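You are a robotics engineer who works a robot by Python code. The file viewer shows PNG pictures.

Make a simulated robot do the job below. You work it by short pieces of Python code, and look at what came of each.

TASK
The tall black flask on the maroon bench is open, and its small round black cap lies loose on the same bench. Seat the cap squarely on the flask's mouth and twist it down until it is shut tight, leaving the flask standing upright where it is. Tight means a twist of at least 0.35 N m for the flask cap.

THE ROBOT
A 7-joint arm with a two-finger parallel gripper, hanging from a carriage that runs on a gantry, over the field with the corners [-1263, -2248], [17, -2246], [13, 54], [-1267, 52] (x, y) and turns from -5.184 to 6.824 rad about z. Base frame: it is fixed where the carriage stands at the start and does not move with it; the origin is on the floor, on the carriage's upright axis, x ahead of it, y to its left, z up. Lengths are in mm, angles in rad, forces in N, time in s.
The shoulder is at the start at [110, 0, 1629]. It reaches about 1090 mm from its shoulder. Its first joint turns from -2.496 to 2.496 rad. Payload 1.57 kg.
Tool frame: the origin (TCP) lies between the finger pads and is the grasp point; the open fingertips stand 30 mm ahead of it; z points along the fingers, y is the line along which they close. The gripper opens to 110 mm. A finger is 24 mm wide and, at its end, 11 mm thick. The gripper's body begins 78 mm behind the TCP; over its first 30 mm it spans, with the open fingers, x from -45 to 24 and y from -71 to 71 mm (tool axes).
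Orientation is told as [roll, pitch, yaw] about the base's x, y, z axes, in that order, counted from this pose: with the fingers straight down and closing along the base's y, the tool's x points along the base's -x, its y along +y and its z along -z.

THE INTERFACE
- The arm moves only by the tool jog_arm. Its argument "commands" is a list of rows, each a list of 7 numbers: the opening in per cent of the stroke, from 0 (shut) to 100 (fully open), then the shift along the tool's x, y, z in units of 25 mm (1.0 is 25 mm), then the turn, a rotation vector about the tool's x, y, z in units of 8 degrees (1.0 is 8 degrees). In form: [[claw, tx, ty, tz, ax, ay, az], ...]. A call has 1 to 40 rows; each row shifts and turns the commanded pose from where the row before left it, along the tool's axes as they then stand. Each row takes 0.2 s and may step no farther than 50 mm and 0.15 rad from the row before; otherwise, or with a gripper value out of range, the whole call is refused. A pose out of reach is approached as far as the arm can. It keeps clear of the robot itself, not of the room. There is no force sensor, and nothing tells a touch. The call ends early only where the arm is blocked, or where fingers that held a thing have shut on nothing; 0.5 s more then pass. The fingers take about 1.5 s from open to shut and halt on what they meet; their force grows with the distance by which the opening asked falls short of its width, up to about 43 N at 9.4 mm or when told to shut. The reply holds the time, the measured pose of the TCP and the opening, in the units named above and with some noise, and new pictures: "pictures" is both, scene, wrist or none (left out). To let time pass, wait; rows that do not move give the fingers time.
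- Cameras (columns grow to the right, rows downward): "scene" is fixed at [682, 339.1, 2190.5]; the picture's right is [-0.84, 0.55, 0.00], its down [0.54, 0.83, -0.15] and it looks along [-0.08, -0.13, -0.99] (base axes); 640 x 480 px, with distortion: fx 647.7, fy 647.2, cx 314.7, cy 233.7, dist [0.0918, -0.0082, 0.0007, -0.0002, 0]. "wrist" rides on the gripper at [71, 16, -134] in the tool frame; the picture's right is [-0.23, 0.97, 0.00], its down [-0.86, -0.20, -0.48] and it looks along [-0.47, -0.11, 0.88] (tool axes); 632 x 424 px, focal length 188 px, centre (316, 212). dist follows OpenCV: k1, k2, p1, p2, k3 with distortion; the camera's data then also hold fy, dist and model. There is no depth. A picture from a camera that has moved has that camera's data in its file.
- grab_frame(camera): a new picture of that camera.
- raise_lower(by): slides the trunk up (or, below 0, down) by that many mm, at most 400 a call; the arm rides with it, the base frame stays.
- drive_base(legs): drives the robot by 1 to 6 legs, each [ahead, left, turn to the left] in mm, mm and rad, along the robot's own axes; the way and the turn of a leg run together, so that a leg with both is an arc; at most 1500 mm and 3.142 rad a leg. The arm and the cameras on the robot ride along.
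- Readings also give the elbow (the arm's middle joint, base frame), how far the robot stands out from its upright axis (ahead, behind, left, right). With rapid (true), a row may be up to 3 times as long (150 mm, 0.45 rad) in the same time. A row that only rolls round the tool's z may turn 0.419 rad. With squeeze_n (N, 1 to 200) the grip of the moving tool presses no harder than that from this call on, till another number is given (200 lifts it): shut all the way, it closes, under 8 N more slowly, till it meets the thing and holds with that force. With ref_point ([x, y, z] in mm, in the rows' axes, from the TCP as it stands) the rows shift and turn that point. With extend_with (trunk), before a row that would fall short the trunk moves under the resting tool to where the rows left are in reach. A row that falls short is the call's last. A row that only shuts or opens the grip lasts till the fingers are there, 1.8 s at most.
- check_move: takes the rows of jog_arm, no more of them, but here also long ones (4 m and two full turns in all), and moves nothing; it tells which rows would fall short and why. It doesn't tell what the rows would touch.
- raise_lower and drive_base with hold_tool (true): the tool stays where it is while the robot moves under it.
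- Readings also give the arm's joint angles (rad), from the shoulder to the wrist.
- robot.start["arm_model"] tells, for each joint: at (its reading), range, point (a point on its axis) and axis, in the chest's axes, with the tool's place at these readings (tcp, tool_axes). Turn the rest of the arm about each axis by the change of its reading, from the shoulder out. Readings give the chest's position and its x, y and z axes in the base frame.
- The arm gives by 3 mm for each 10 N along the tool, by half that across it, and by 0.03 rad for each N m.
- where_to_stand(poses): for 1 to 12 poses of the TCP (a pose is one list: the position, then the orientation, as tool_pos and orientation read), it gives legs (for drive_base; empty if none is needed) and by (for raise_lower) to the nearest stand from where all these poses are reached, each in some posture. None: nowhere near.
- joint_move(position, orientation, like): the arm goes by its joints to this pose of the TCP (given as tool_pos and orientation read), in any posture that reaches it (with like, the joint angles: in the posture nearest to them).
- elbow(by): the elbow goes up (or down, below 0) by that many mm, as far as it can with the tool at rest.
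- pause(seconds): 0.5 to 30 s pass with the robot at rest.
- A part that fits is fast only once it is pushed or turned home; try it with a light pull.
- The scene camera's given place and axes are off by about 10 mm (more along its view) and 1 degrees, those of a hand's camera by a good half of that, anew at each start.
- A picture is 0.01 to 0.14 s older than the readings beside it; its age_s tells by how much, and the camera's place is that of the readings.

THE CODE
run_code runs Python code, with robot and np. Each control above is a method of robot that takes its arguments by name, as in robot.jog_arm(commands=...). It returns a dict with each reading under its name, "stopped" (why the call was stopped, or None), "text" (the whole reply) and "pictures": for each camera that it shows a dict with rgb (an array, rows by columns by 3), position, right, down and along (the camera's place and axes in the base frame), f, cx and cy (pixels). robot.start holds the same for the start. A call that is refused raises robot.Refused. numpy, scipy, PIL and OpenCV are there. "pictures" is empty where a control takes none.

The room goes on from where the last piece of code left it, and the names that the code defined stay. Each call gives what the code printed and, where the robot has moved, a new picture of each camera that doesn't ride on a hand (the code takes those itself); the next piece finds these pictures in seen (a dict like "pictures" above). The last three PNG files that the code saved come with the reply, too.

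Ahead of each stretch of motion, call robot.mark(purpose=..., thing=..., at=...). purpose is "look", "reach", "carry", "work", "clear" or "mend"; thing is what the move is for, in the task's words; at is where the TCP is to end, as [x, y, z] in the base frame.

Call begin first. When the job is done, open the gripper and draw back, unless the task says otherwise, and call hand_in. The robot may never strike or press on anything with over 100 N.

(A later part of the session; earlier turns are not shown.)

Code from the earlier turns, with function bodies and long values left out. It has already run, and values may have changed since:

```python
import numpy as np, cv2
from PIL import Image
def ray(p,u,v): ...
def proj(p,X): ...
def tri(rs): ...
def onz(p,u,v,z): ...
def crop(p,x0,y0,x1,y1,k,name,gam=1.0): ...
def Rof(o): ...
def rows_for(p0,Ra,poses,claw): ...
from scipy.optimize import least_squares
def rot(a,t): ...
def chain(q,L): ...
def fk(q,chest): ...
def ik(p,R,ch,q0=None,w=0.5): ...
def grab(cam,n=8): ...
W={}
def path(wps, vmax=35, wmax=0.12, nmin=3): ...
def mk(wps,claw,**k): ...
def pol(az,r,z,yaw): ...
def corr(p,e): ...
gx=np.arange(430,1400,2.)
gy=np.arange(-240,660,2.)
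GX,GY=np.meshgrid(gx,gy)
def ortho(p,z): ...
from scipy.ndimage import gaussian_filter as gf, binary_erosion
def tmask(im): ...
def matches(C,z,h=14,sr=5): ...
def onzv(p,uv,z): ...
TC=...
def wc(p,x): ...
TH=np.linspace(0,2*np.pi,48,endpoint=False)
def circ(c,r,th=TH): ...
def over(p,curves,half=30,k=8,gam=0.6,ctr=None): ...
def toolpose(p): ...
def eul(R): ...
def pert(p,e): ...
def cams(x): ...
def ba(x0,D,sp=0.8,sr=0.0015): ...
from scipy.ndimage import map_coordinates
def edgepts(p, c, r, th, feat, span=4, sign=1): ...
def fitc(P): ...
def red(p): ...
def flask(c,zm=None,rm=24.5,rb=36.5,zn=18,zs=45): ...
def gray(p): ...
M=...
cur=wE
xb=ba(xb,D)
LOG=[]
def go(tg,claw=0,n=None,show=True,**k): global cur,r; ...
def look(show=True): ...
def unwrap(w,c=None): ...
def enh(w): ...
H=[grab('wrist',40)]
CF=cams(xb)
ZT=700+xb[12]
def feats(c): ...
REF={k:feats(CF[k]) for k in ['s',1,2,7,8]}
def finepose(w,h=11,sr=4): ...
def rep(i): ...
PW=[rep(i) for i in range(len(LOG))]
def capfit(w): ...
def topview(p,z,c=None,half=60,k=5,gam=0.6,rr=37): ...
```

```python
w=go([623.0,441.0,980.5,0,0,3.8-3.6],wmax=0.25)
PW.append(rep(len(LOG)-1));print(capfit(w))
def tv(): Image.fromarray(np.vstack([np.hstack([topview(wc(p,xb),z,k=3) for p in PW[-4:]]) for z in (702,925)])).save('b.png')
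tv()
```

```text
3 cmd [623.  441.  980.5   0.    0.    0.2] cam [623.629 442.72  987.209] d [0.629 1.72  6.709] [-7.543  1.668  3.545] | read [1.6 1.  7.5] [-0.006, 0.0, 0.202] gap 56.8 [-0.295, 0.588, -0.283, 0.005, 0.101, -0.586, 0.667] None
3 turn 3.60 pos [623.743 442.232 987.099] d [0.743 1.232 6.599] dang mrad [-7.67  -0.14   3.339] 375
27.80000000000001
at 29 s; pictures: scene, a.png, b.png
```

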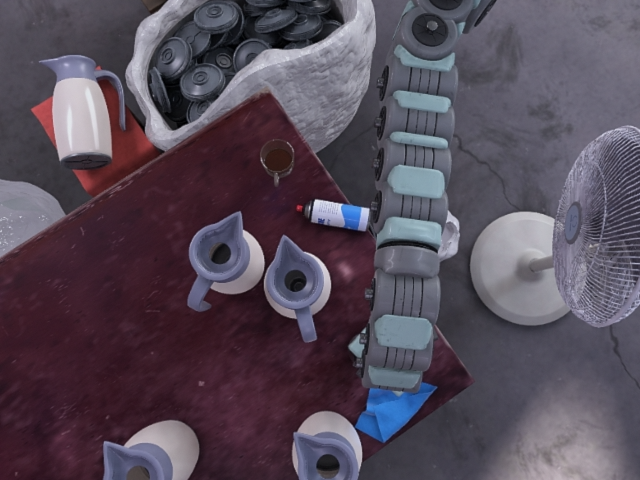

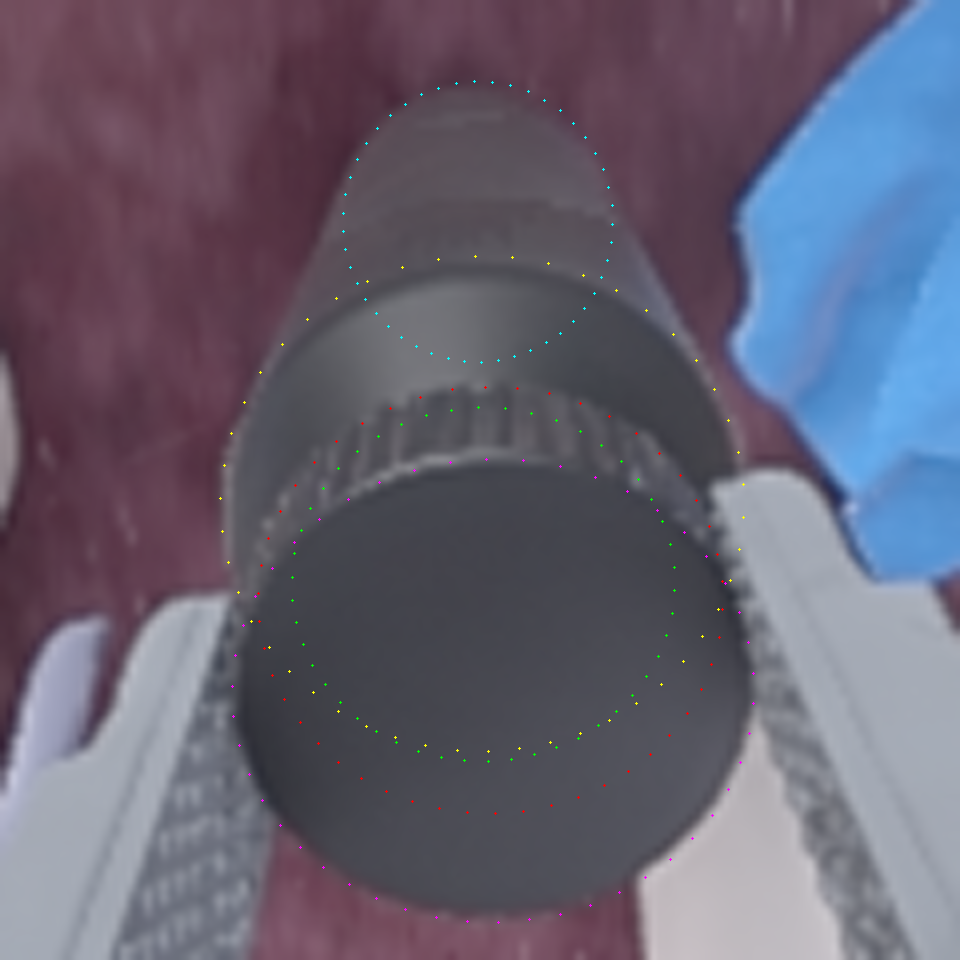

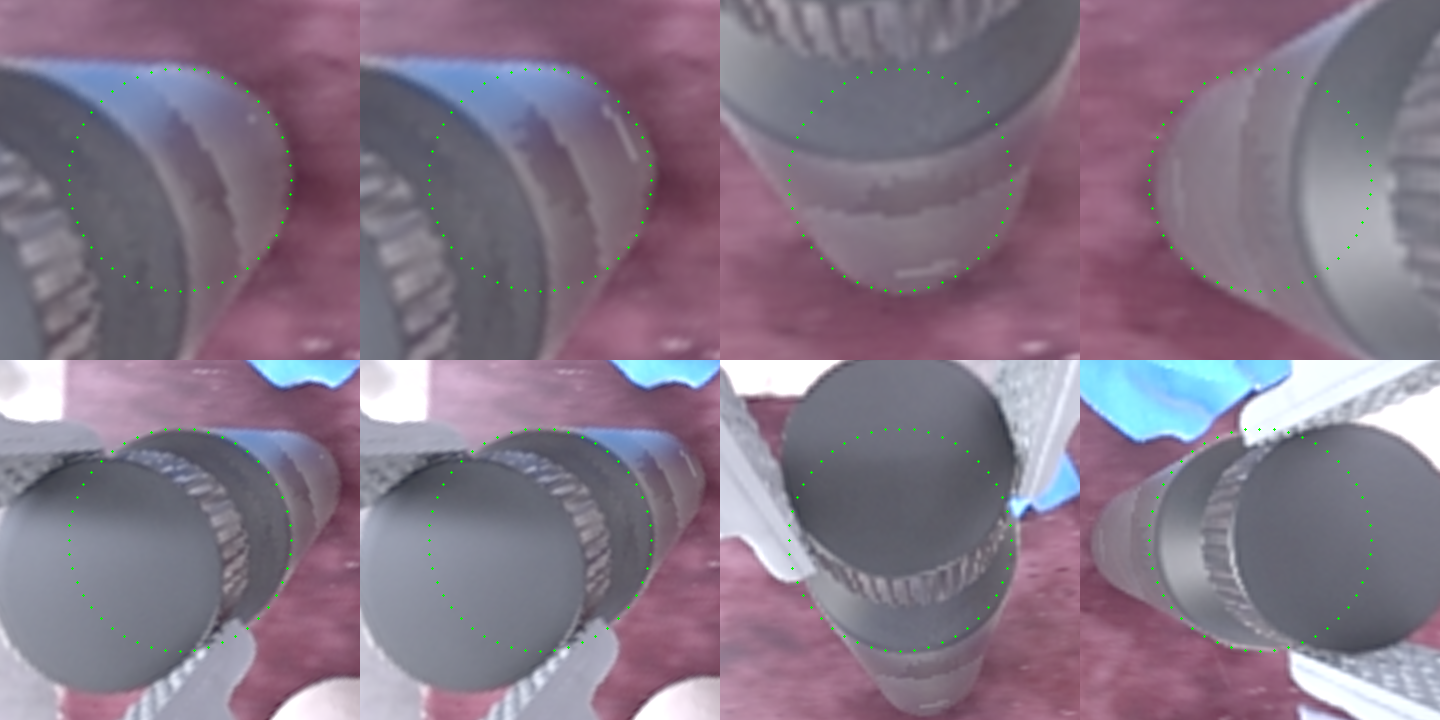

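```python
w=go([623.0,441.0,976.5,0,0,3.8-4.7],wmax=0.25)
PW.append(rep(len(LOG)-1));print(capfit(w));tv()
```

```text
4 cmd [623.  441.  976.5   0.    0.   -0.9] cam [623.73  444.809 986.813] d [ 0.73   3.809 10.313] [2.002 3.586 9.859] | read [ 2.4  3.9 12. ] [0.001, 0.003, -0.889] gap 56.8 [-0.29, 0.576, -0.283, 0.021, 0.087, -0.595, 1.761] None
4 turn 4.70 pos [624.663 445.352 986.71 ] d [ 1.663  4.352 10.21 ] dang mrad [ 0.814  3.293 10.112] 361
27.69999999999998
at 31 s; pictures: scene, a.png, b.png
```

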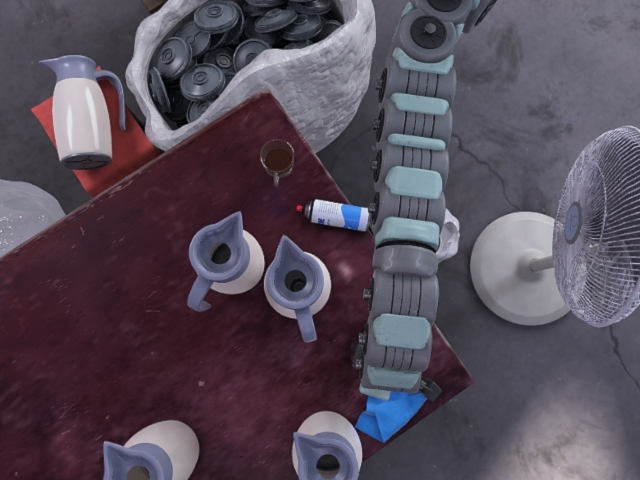

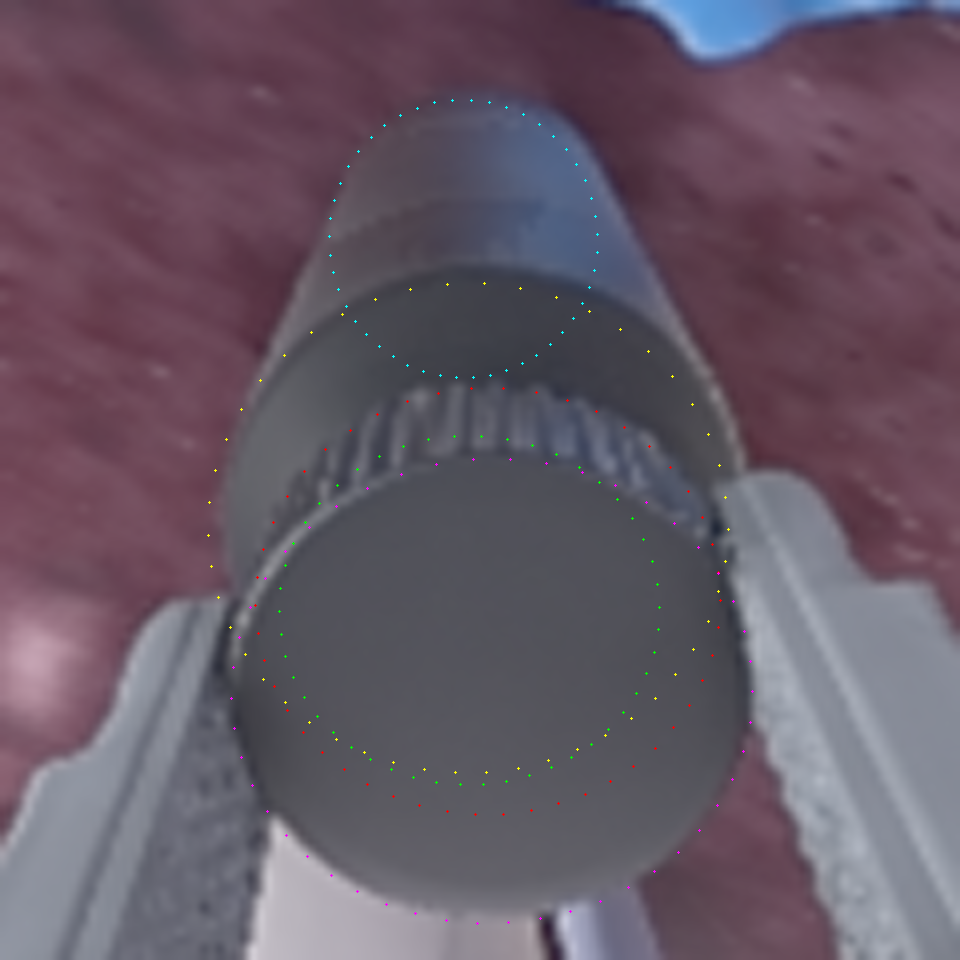

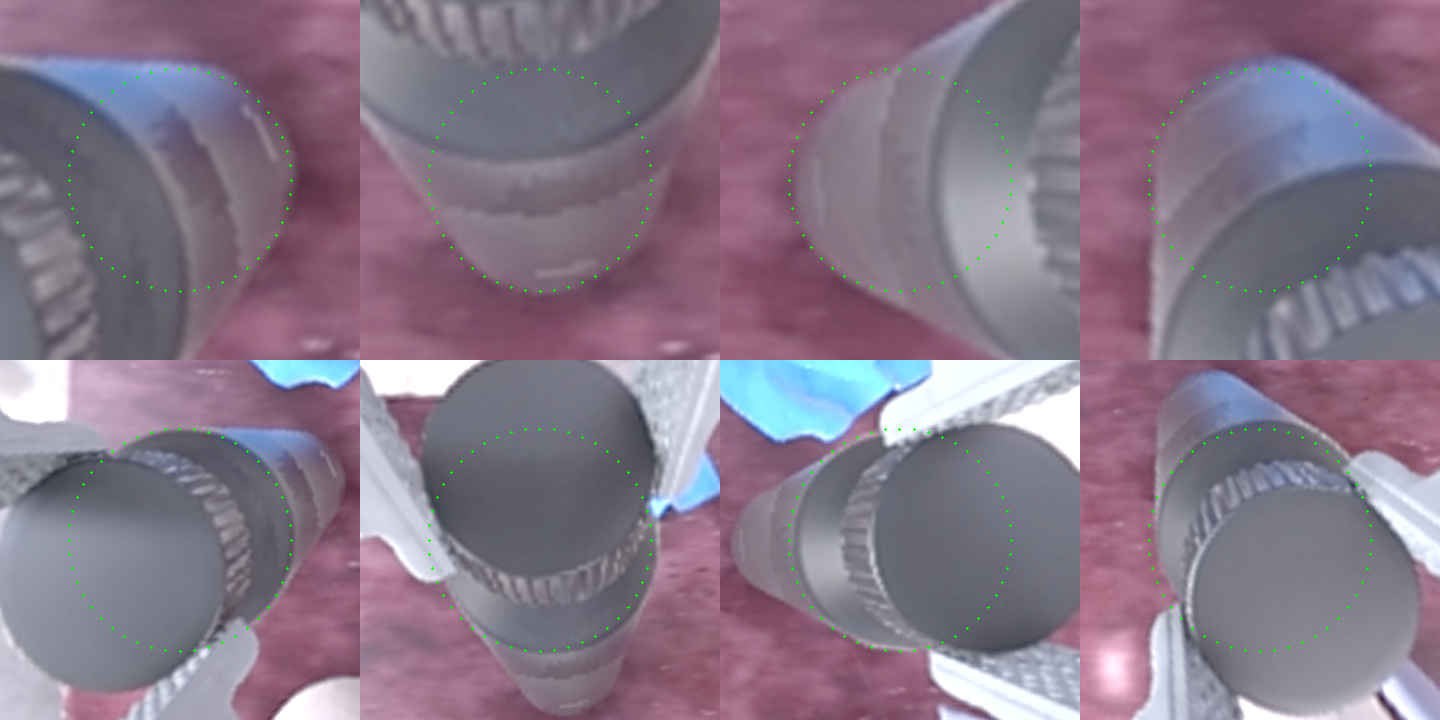

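```python
def sil(p,c=None):
    c=M if c is None else c
    v=c[:2]-p['position'][:2];d=np.linalg.norm(v);v/=d;n=np.array([-v[1],v[0]]);out=[]
    g=p['rgbf'];F=g[...,0]-g[...,1]
    for z0,z1 in [(712,750),(750,800),(800,860),(860,900)]:
        ang=[]
        for sgn in (1,-1):
            a0=np.arcsin(36.8/d);L=np.sqrt(d*d-36.8**2);aa=a0+np.arange(-9,9,0.1)/L;prof=0
            for z in np.linspace(z0,z1,12):
                X=p['position'][:2]+L*(np.cos(aa)[:,None]*v+sgn*np.sin(aa)[:,None]*n)
                uv=proj(p,np.c_[X,np.full(len(X),z)]);prof=prof+map_coordinates(F,[uv[:,1],uv[:,0]],order=3)
            ang.append(sgn*aa[np.gradient(gf(prof,5)).argmax()])
        m=(ang[0]+ang[1])/2;hf=(ang[0]-ang[1])/2
        out.append([m*d,np.sin(hf)*d])
    return n,np.array(out).T
for nm,p in [(1,CF[1]),(8,CF[8])]+[('L%d'%i,wc(p,xb)) for i,p in enumerate(PW)]:
    n,o=sil(p);print(nm,'dir',n,'lateral',o[0],'radius',o[1])
```

```text
1 dir [-0.039  0.999] lateral [0.987 0.416 0.831 0.572] radius [36.25 37.2  37.3  37.45]
8 dir [ 0.451 -0.893] lateral [-0.746 -0.746 -0.287 -0.631] radius [37.05  37.249 37.448 37.349]
L0 dir [ 0.45  -0.893] lateral [-0.57  -1.026 -0.513 -0.456] radius [37.796 37.    37.249 37.399]
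L1 dir [ 0.442 -0.897] lateral [-0.681 -0.681 -0.454 -0.284] radius [37.994 37.796 37.697 37.846]
L2 dir [-0.984 -0.176] lateral [-1.359 -2.377 -2.377 -2.717] radius [35.998 37.1   37.299 37.697]
L3 dir [0.005 1.   ] lateral [-1.603 -1.546 -0.344  0.   ] radius [35.897 35.947 36.299 36.198]
L4 dir [0.902 0.433] lateral [3.571 3.627 3.514 3.627] radius [38.637 38.291 38.489 38.489]
at 31 s; pictures: none, as the robot has not moved
```

```python
P=np.array([[622.7,440.7,973.5,0,0,-0.9],[622.4,440.4,970.5,0,0,-0.905],[622.2,440.2,968.8,0,0,-0.92],[622.2,440.2,968.5,0,0,-0.96],[622.2,440.2,968.5,0,0,-1.02],[622.2,440.2,968.5,0,0,-1.08],[622.2,440.2,968.5,0,0,-1.12]])
r=robot.jog_arm(commands=rows_for(cur[:3],Rof(cur[3:]),[(p[:3],Rof(p[3:])) for p in P],0));cur=list(P[-1])
w=look();PW.append(rep(len(LOG)-1));print(capfit(w),sil(wc(PW[-1],xb)));tv()
```

```text
5 cmd [622.2  440.2  968.5    0.     0.    -1.12] cam [626.069 446.847 986.364] d [ 3.869  6.647 17.864] [ 1.862  0.083 14.74 ] | read [ 4.5  5.2 19. ] [0.002, 0.0, -1.109] gap 56.8 [-0.288, 0.576, -0.284, 0.019, 0.086, -0.593, 1.977] None
5 turn 4.92 pos [626.558 446.073 986.612] d [ 4.358  5.873 18.112] dang mrad [ 0.338 -0.177 15.866] 496
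27.699999999999985 (array([0.977, 0.214]), array([[ 4.85 ,  5.019,  5.132,  5.188],
       [38.489, 38.539, 38.637, 38.785]]))
at 32 s; pictures: scene, a.png, b.png
```

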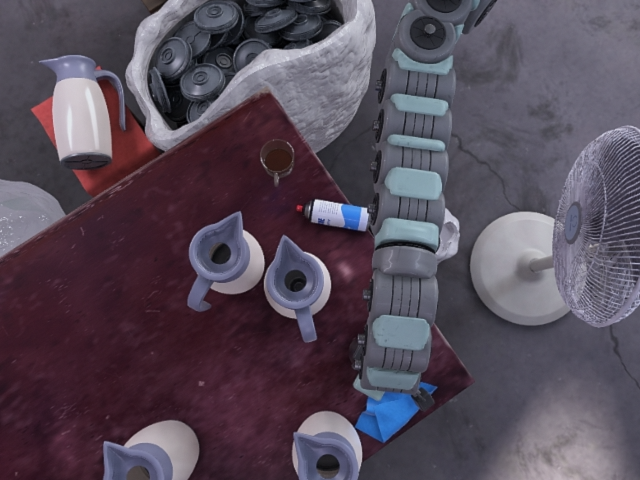

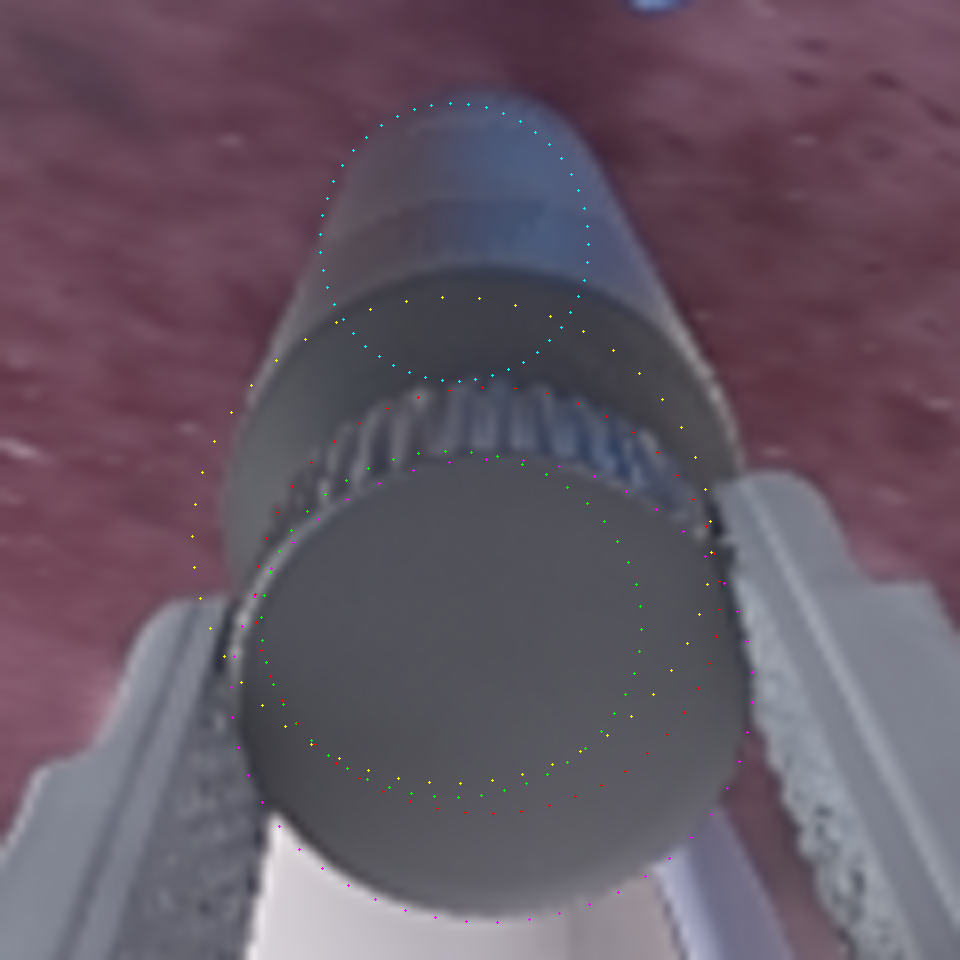

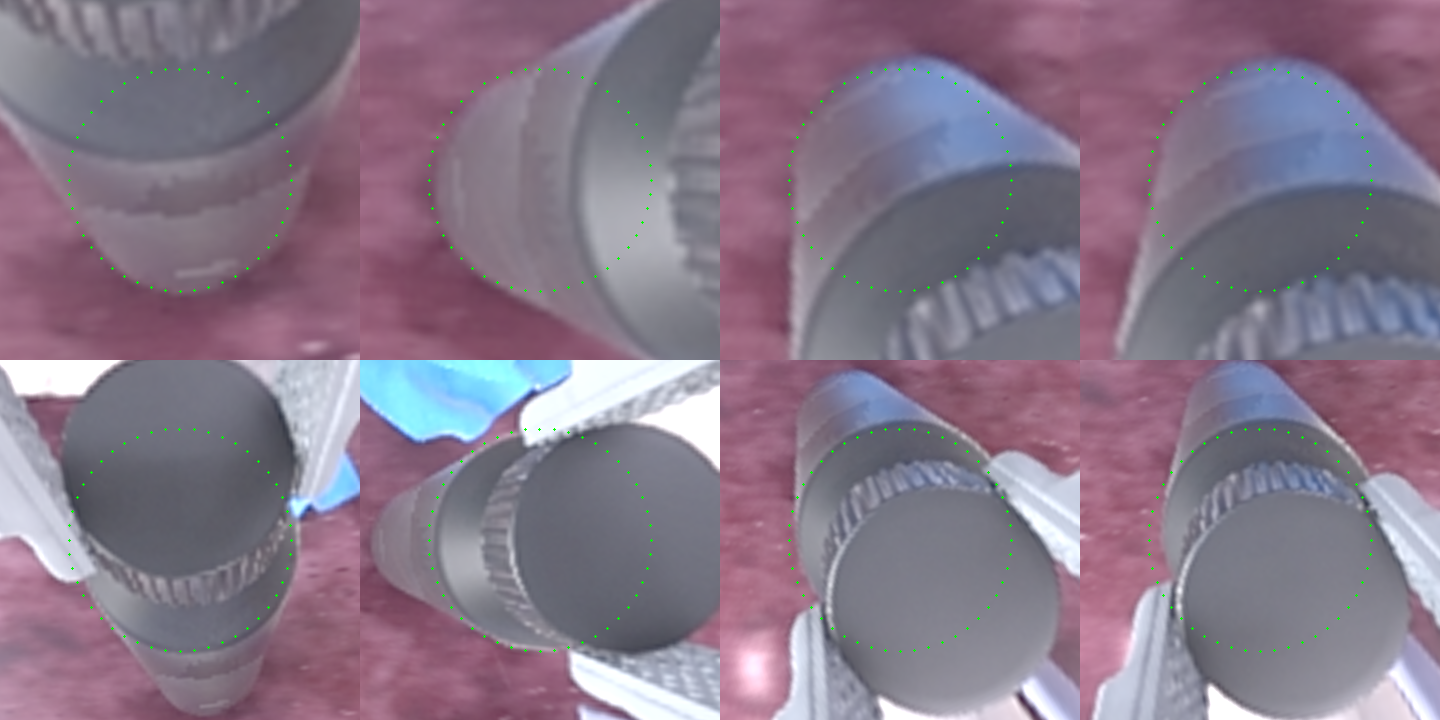

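```python
def direct(pa,pb,use=None):
    # pose of view b against view a, by the bench's texture (dense), returns corrected b
    ca=wc(pa,xb);Ga,Ma=feats(ca);Gb,Mb=feats(wc(pb,xb));m=binary_erosion(Ma&Mb,iterations=5)
    m&=np.hypot(GX-623,GY-442)>75
    X=np.stack([GX[m],GY[m],np.full(m.sum(),ZT)],1);e=np.zeros(6);sg=np.array([1,1,1,.002,.002,.002])
    for it in range(6):
        cb=wc(pert(pb,e),xb);Gb,_=feats(cb);Gb=Gb*Ga[m].std()/Gb[m].std()
        gy_,gx_=np.gradient((Ga+Gb)/2,2.);uv=proj(cb,X);J=[]
        for i in range(6):
            de=np.zeros(6);de[i]=sg[i]*0.1;dX=(onzv(wc(pert(pb,e+de),xb),uv,ZT)-X)/0.1
            J.append(-(gx_[m]*dX[:,0]+gy_[m]*dX[:,1]))
        J=np.array(J).T;res=(Gb-Ga)[m];s_=1.48*np.median(abs(res));wt=1/np.sqrt(1+(res/s_/2)**2)/s_/3
        A=J*wt[:,None];Hh=A.T@A+np.eye(6);e-=np.linalg.solve(Hh,A.T@(res*wt)+e/sg)*sg
    return pert(pb,e),np.sqrt(np.diag(np.linalg.inv(Hh)))*sg,m.sum()
for i in range(len(PW)):
    for j in range(i+1,len(PW)):
        pb,sd,n=direct(PW[i],PW[j]);a,b=toolpose(pb);a0,b0=toolpose(PW[i])
        lag=((eul(b)[2]-LOG[j][0][5])-(eul(b0)[2]-LOG[i][0][5])+np.pi)%(2*np.pi)-np.pi
        print(i,j,'dz %.2f +-%.2f'%(a[2]-a0[2],sd[2]),'dlag %.1f'%(lag*1000),n)
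```

```text
0 1 dz -1.64 +-0.06 dlag 0.3 16698
0 2 dz -2.64 +-0.29 dlag 4.6 9673
0 3 dz -4.07 +-0.26 dlag 5.4 3021
0 4 dz -4.40 +-0.26 dlag 12.8 4478
0 5 dz -4.61 +-0.25 dlag 18.2 6524
1 2 dz -0.92 +-0.28 dlag 4.9 9570
1 3 dz -2.31 +-0.27 dlag 5.6 2769
1 4 dz -2.58 +-0.26 dlag 13.2 4233
1 5 dz -2.85 +-0.26 dlag 18.5 6232
2 3 dz -0.76 +-0.21 dlag 0.5 8766
2 4 dz -1.44 +-0.15 dlag 7.2 11290
2 5 dz -1.78 +-0.14 dlag 13.1 13774
3 4 dz -0.73 +-0.09 dlag 6.8 8708
3 5 dz -0.92 +-0.11 dlag 12.7 6784
4 5 dz -0.23 +-0.07 dlag 5.9 11546
at 32 s; pictures: none, as the robot has not moved
```

```python
w=go([622.2,440.2,968.3,0,0,-1.57],wmax=0.12)
PW.append(rep(len(LOG)-1));print(capfit(w),sil(wc(PW[-1],xb)));tv()
def cmp(i,j):
    pb,sd,n=direct(PW[i],PW[j]);a,b=toolpose(pb);a0,b0=toolpose(PW[i])
    lag=((eul(b)[2]-LOG[j][0][5])-(eul(b0)[2]-LOG[i][0][5])+np.pi)%(2*np.pi)-np.pi
    print(i,j,'dz %.2f +-%.2f'%(a[2]-a0[2],sd[2]),'dlag %.1f'%(lag*1000),(a-a0)[:2],n)
cmp(5,6);cmp(4,6);cmp(3,6)
```

```text
6 cmd [622.2  440.2  968.3    0.     0.    -1.57] cam [624.416 440.515 987.744] d [ 2.216  0.315 19.444] [ -0.751   3.778 152.671] | read [ 3.9  0.6 19.5] [0.0, 0.005, -1.418] gap 56.8 [-0.271, 0.576, -0.295, 0.021, 0.094, -0.595, 2.29] stopped in row 5: the arm was blocked; the commanded pose is now the measured one
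6 turn 5.37 pos [623.738 442.055 986.681] d [ 1.538  1.855 18.381] dang mrad [  1.566   3.836 155.032] 1159
27.69999999999999 (array([ 0.999, -0.047]), array([[ 1.771,  1.599,  1.542,  1.371],
       [37.349, 37.498, 37.349, 37.498]]))
5 6 dz 0.18 +-0.08 dlag 138.9 [-2.333 -3.65 ] 14062
4 6 dz -0.06 +-0.09 dlag 144.7 [-0.499 -3.056] 10216
3 6 dz -0.76 +-0.13 dlag 151.9 [-0.175 -0.329] 5650
at 34 s; pictures: scene, a.png, b.png
```

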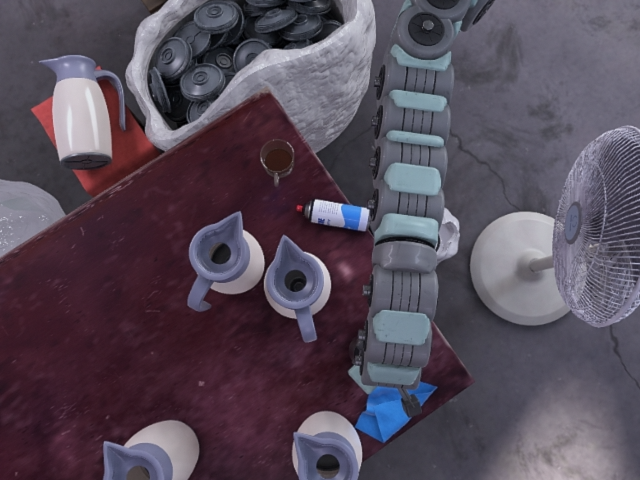

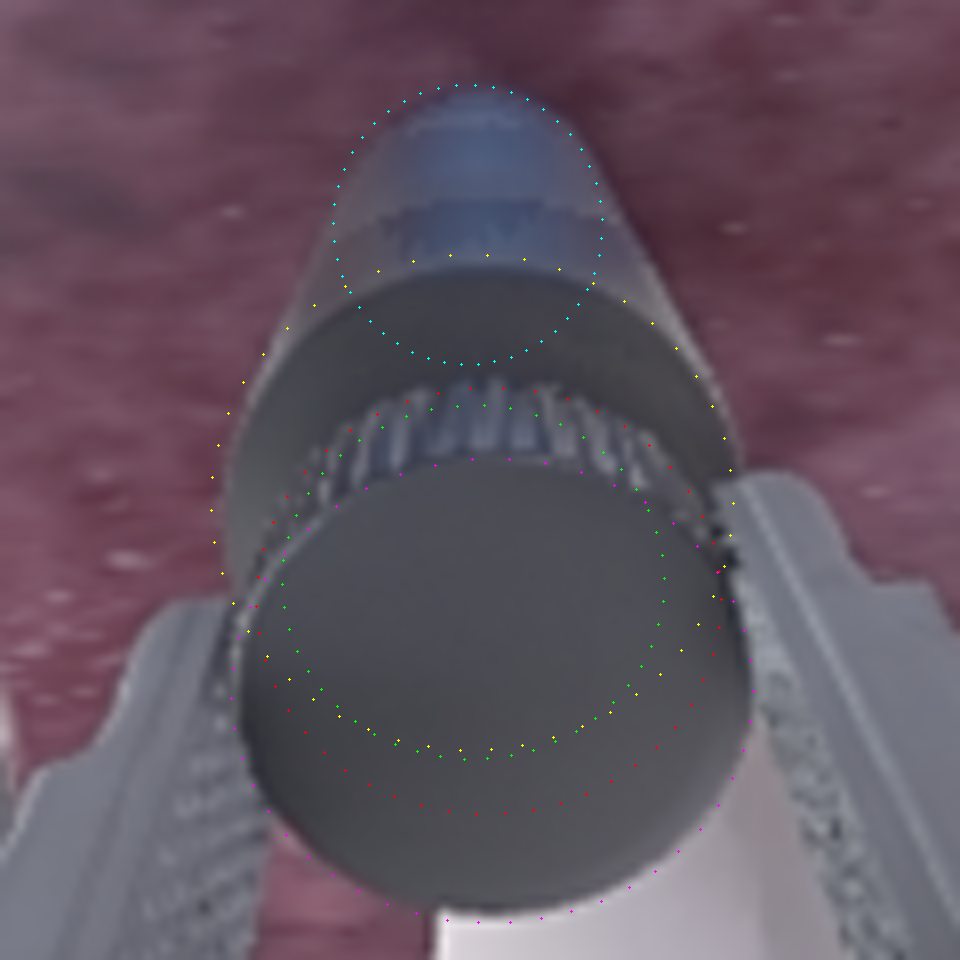

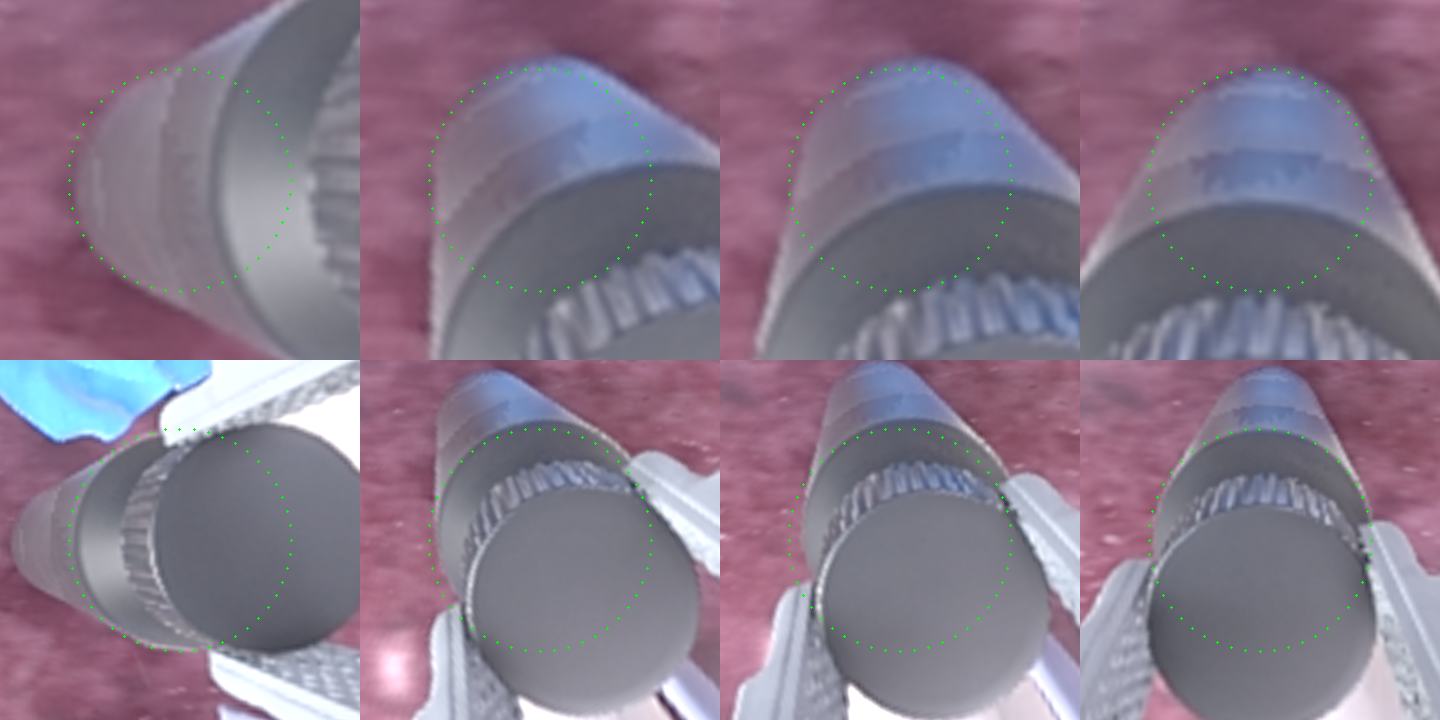

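```python
cur=[624.0,441.5,987.0,0,0.004,-1.417]
ys=[-1.417,-1.417,-1.425,-1.46,-1.53,-1.63,-1.73,-1.83,-1.93,-2.0,-2.04];zs=[982,976.5,972.5,971]+[971]*7
P=np.array([[624-1.5*(987-z)/16,441.5-2*(987-z)/16,z,0,0.004,y] for z,y in zip(zs,ys)])
rows=rows_for(cur[:3],Rof(cur[3:]),[(p[:3],Rof(p[3:])) for p in P],0)
print(robot.check_move(commands=rows)['text'])
r=robot.jog_arm(commands=rows);cur=list(P[-1])
w=look();PW.append(rep(len(LOG)-1));print(capfit(w),sil(wc(PW[-1],xb)));tv()
for i in (3,4,5,6):cmp(i,7)
cmp(1,7);cmp(0,7)
```

```text
every row is in reach
7 cmd [622.5   439.5   971.      0.      0.004  -2.04 ] cam [623.521 442.072 985.84 ] d [ 1.021  2.572 14.84 ] [ -0.573   4.402 215.05 ] | read [ 3.5  1.3 16.8] [-0.003, 0.01, -1.827] gap 56.8 [-0.253, 0.581, -0.304, 0.016, 0.108, -0.588, 2.704] stopped in row 10: the arm was blocked; the commanded pose is now the measured one
7 turn 5.84 pos [624.267 442.525 986.569] d [ 1.767  3.025 15.569] dang mrad [ -3.184   4.122 214.047] 1223
27.69999999999999 (array([ 0.892, -0.452]), array([[ 0.399,  0.399,  0.855,  0.969],
       [37.845, 37.746, 37.845, 37.746]]))
3 7 dz -0.80 +-0.13 dlag 211.1 [0.153 0.069] 5543
4 7 dz -0.29 +-0.12 dlag 203.9 [-0.312 -2.997] 9575
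5 7 dz -0.05 +-0.12 dlag 198.0 [-2.197 -3.487] 12878
6 7 dz -0.19 +-0.07 dlag 59.2 [0.26  0.347] 31724
1 7 dz -2.76 +-0.13 dlag 217.1 [-0.128  0.177] 13923
0 7 dz -4.55 +-0.13 dlag 216.8 [0.662 0.047] 14287
at 36 s; pictures: scene, a.png, b.png
```

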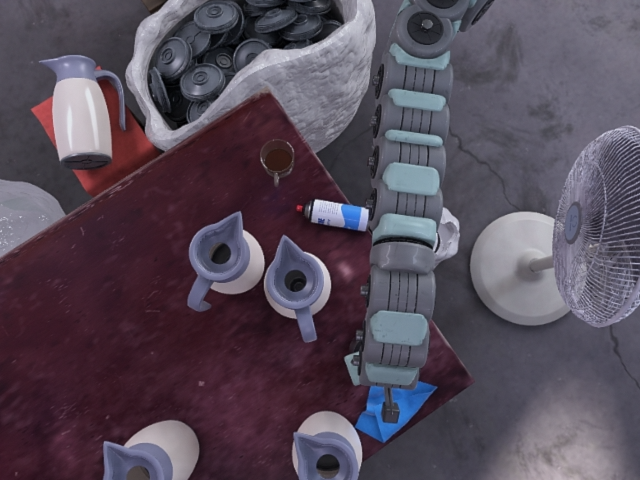

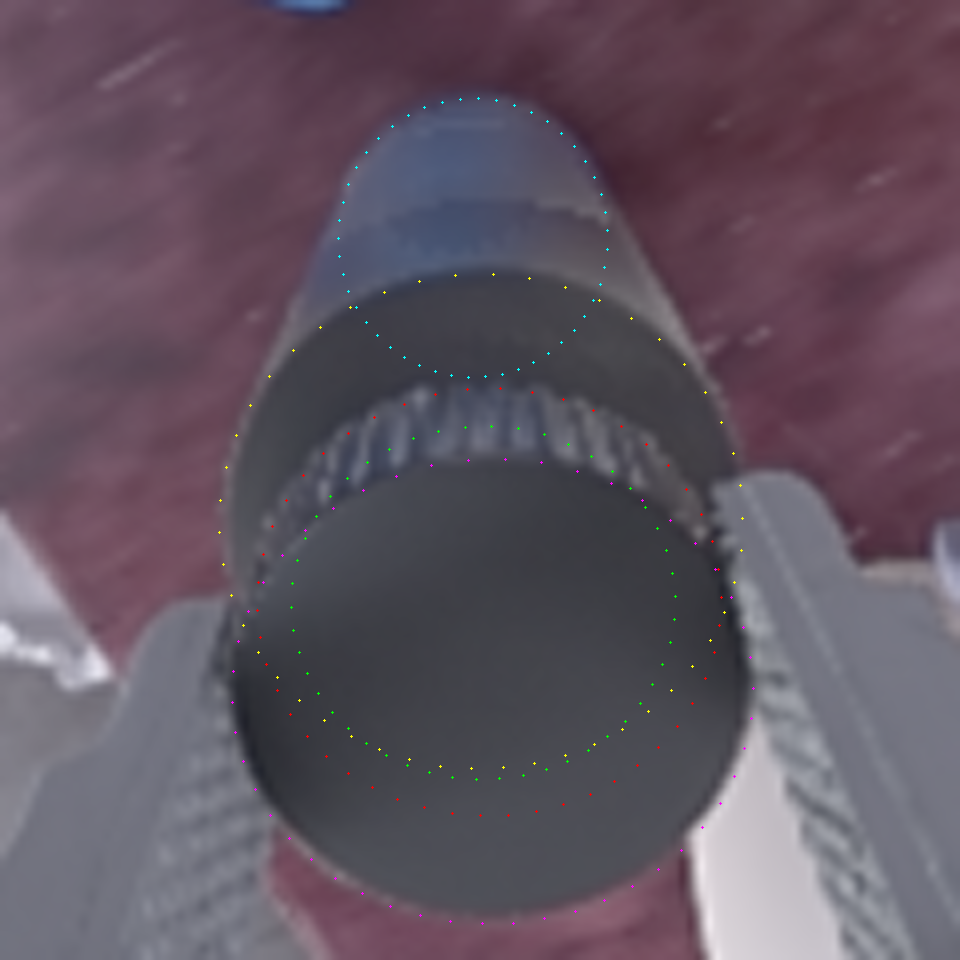

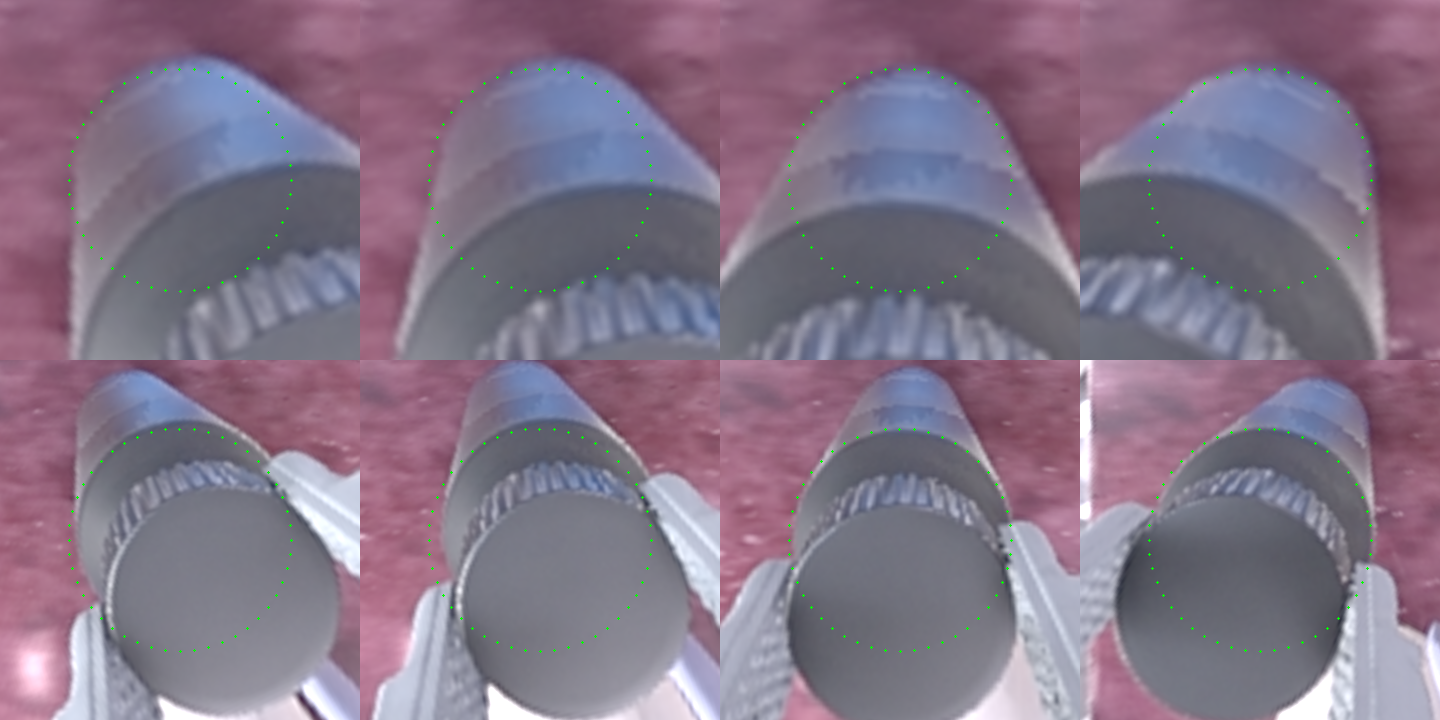

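```python
robot.mark(purpose='work',thing='flask cap',at=[624,442.5,986.5])
cur=[624.3,442.5,986.6,-0.003,0.008,-1.826]
ys=[-1.826,-1.826,-1.826,-1.80,-1.68]+list(-1.68+np.cumsum([.26]+[.39]*7+[.31,.19,.09]))
P=[[624.3,442.5,986.6,*( (-0.003,0.008) if i<3 else (0,0.002)),y] for i,y in enumerate(ys)]
P=np.array(P)[2:]
rows=rows_for(cur[:3],Rof(cur[3:]),[(p[:3],Rof(p[3:])) for p in P],68)
rows=np.round(rows,6).tolist()
print(P[-1],robot.check_move(commands=rows)['text'])
r=robot.jog_arm(commands=rows);cur=list(P[-1])
w=look();PW.append(rep(len(LOG)-1));print(sil(wc(PW[-1],xb)))
c=wc(PW[-1],xb);uv=edgepts(c,[624,442.5,978.6],28.3,np.radians(np.arange(30,190,4)),red(c));print(fitc(onzv(c,uv,978.6)))
```

```text
[624.3   442.5   986.6     0.      0.002   1.9  ] every row is in reach
8 cmd [624.3   442.5   986.6     0.      0.002   1.9  ] cam [622.596 441.12  984.684] d [-1.704 -1.38  -1.916] [1.529 4.939 1.112] | read [-1.2 -0.5 -1. ] [0.002, 0.009, 1.901] gap 74.6 [-0.274, 0.574, -0.295, 0.024, 0.08, -0.599, -1.025] None
8 turn 1.90 pos [622.925 439.471 984.842] d [-1.375 -3.029 -1.758] dang mrad [1.436 3.382 1.825] 893
(array([-0.99 , -0.141]), array([[ 0.85 , -0.057, -0.68 , -0.794],
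       [34.021, 35.443, 36.199, 36.299]]))
(array([623.774, 438.362,  29.342]), np.float64(0.15428010425623384))
at 40 s; pictures: scene, a.png
```

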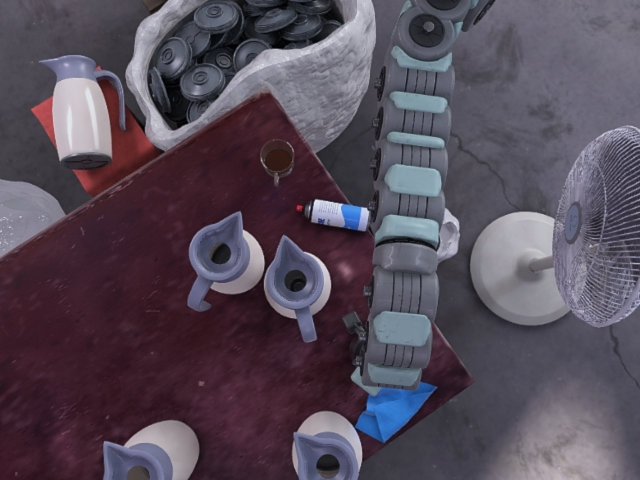

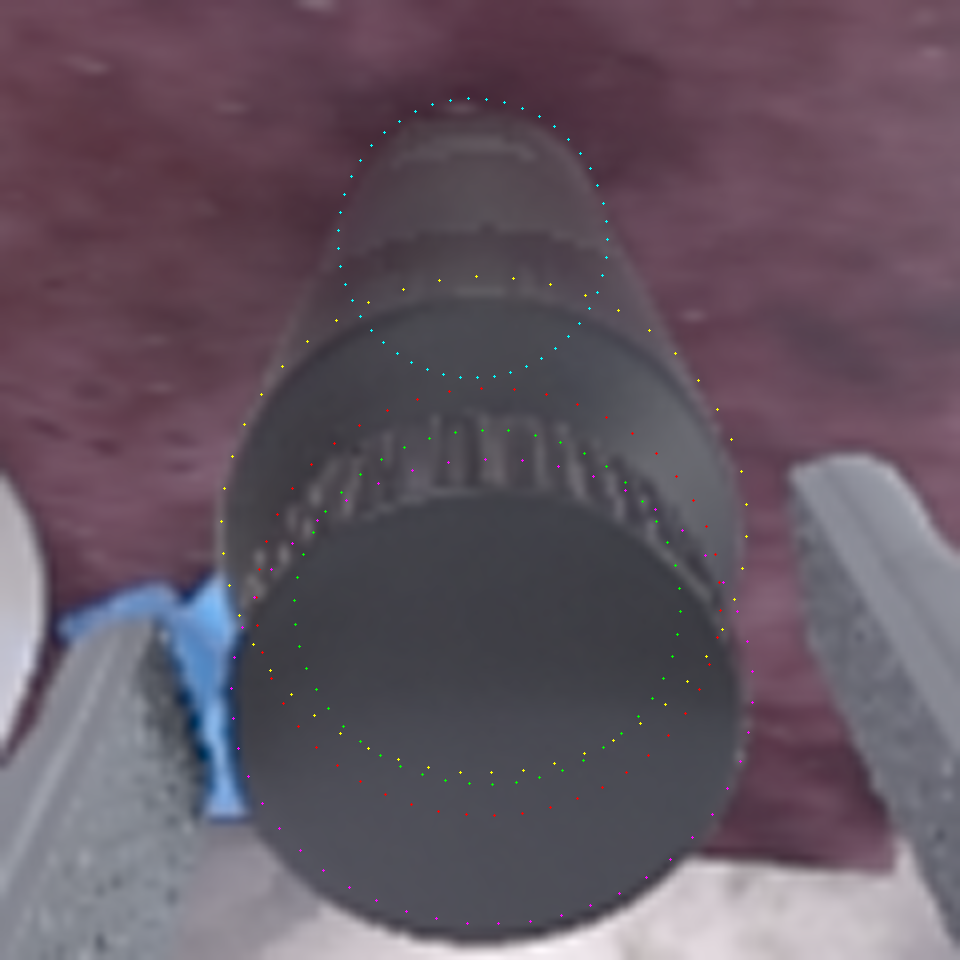

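```python
tg=[624.6,445.1,986.6,0,0.001,1.9]
rows=rows_for(cur[:3],Rof(cur[3:]),[(tg[:3],Rof(tg[3:]))],64)+[[0,0,0,0,0,0,0]]
P=np.array([[624.2,444.5,982,0,0.001,1.9],[623.8,443.8,977.5,0,0.001,1.9],[623.6,443.4,975.6,0,0.001,1.9]])
rows+=rows_for(tg[:3],Rof(tg[3:]),[(p[:3],Rof(p[3:])) for p in P],0)
r=robot.jog_arm(commands=rows);cur=list(P[-1])
w=look();PW.append(rep(len(LOG)-1));print(capfit(w),sil(wc(PW[-1],xb)))
if r['stopped'] is None and abs(r['finger_gap']-56.8)<1:
    w=go(cur[:5]+[0.95],wmax=0.2)
    PW.append(rep(len(LOG)-1));print(capfit(w),sil(wc(PW[-1],xb)));tv();cmp(9,10)
```

```text
9 cmd [623.6   443.4   975.6     0.      0.001   1.9  ] cam [623.975 444.496 984.731] d [0.375 1.096 9.131] [2.343 5.077 0.846] | read [0.6 1.1 8.8] [0.003, 0.006, 1.901] gap 56.5 [-0.293, 0.574, -0.283, 0.021, 0.08, -0.597, -1.03] None
9 turn 1.90 pos [624.248 442.49  984.661] d [ 0.648 -0.91   9.061] dang mrad [3.421 2.895 1.894] 891
29.10000000000003 (array([-0.986, -0.168]), array([[ 2.062,  0.172, -1.031, -1.145],
       [33.66 , 35.644, 36.399, 36.299]]))
10 cmd [623.6   443.4   975.6     0.      0.001   0.95 ] cam [623.264 444.525 984.684] d [-0.336  1.125  9.084] [2.751 1.403 9.539] | read [1.2 0.1 9.5] [0.003, 0.004, 0.958] gap 56.5 [-0.293, 0.59, -0.283, -0.002, 0.11, -0.579, -0.093] None
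10 turn 2.85 pos [624.16  442.846 984.447] d [ 0.56  -0.554  8.847] dang mrad [ 1.856  0.283 10.069] 1179
29.20000000000001 (array([-0.702,  0.712]), array([[ 0.518,  0.115,  0.173,  0.058],
       [35.138, 35.493, 35.644, 36.048]]))
9 10 dz -0.11 +-0.11 dlag 8.2 [0.196 0.324] 18274
at 43 s; pictures: scene, a.png, b.png
```

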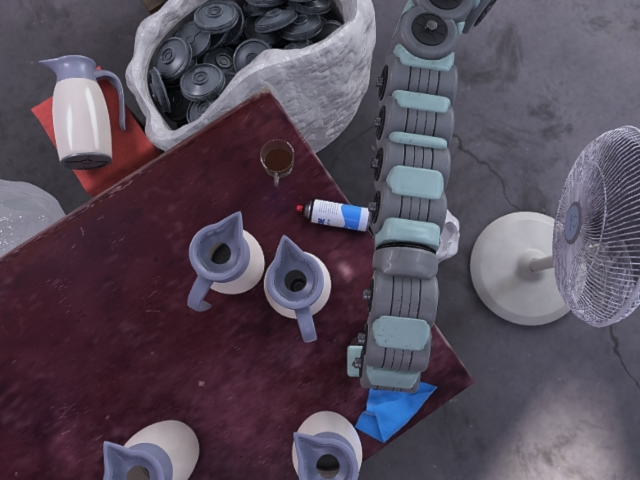

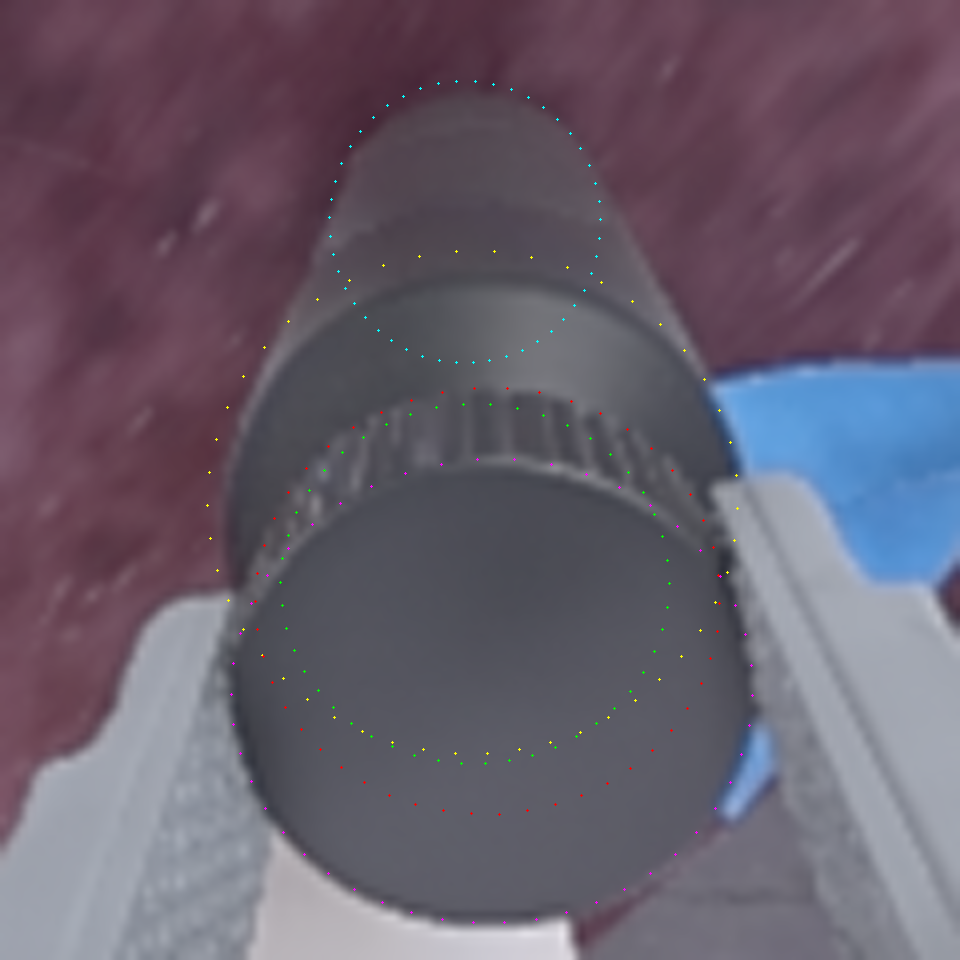

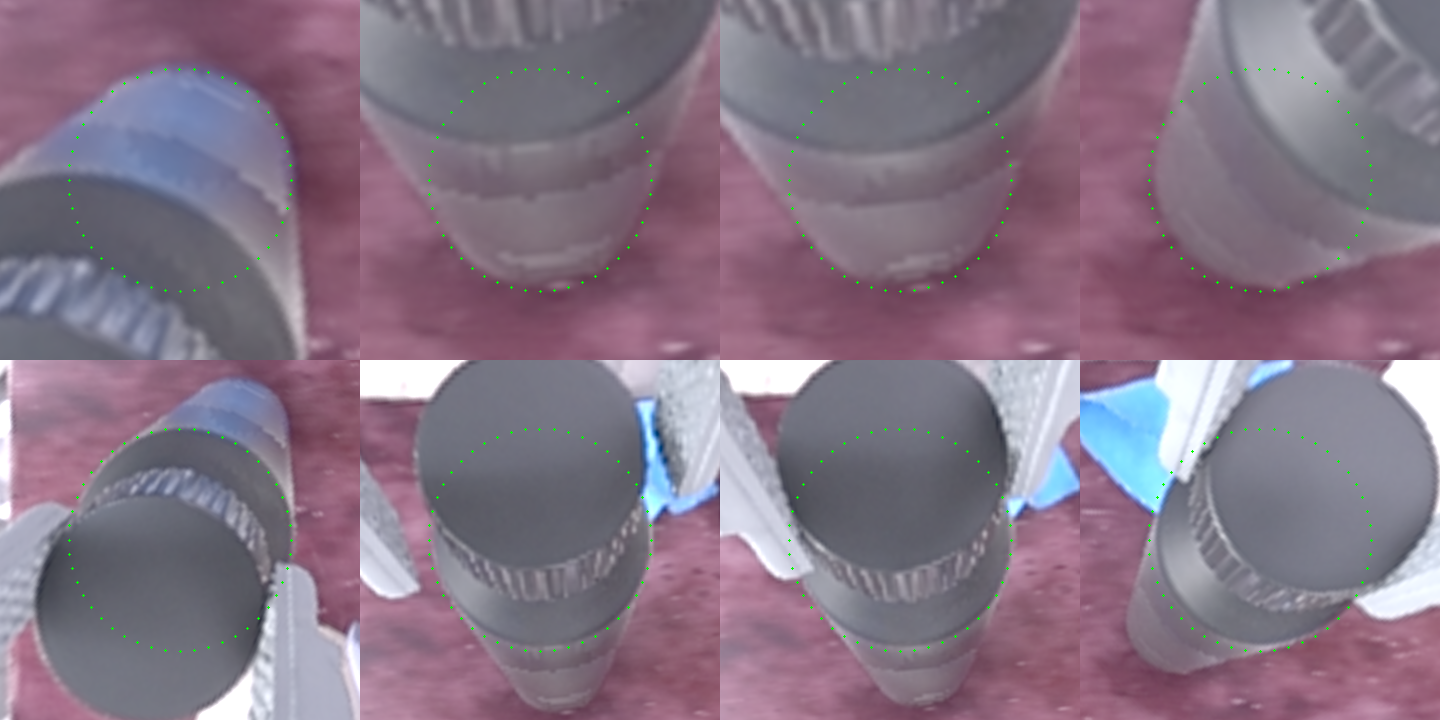

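```python
P=np.array([[622.2,442.1,970.5,0,0.001,0.95],[620.9,440.9,965.5,0,0.001,0.94],[620.3,440.3,963.3,0,0.001,0.89],[620.3,440.3,963.3,0,0.001,0.79],[620.3,440.3,963.3,0,0.001,0.70]])
r=robot.jog_arm(commands=rows_for(cur[:3],Rof(cur[3:]),[(p[:3],Rof(p[3:])) for p in P],0));cur=list(P[-1])
w=look();PW.append(rep(len(LOG)-1));print(capfit(w),sil(wc(PW[-1],xb)));tv();cmp(10,11);cmp(9,11)
```

```text
11 cmd [620.3   440.3   963.3     0.      0.001   0.7  ] cam [622.117 442.288 983.373] d [ 1.817  1.988 20.073] [  3.098   0.08  255.673] | read [ 4.   1.7 21.5] [0.004, 0.0, 0.956] gap 56.5 [-0.269, 0.592, -0.297, 0.0, 0.119, -0.579, -0.082] stopped in row 3: the arm was blocked; the commanded pose is now the measured one
11 turn 3.10 pos [621.679 440.691 984.55 ] d [ 1.379  0.391 21.25 ] dang mrad [  2.542  -2.184 256.826] 1169
29.20000000000001 (array([-0.699,  0.715]), array([[ 0.34 ,  0.624,  0.51 ,  0.34 ],
       [36.9  , 36.85 , 37.15 , 37.498]]))
10 11 dz 0.11 +-0.03 dlag 246.8 [-2.514 -2.268] 49000
9 11 dz 0.01 +-0.11 dlag 255.0 [-2.353 -1.855] 17946
at 44 s; pictures: scene, a.png, b.png
```

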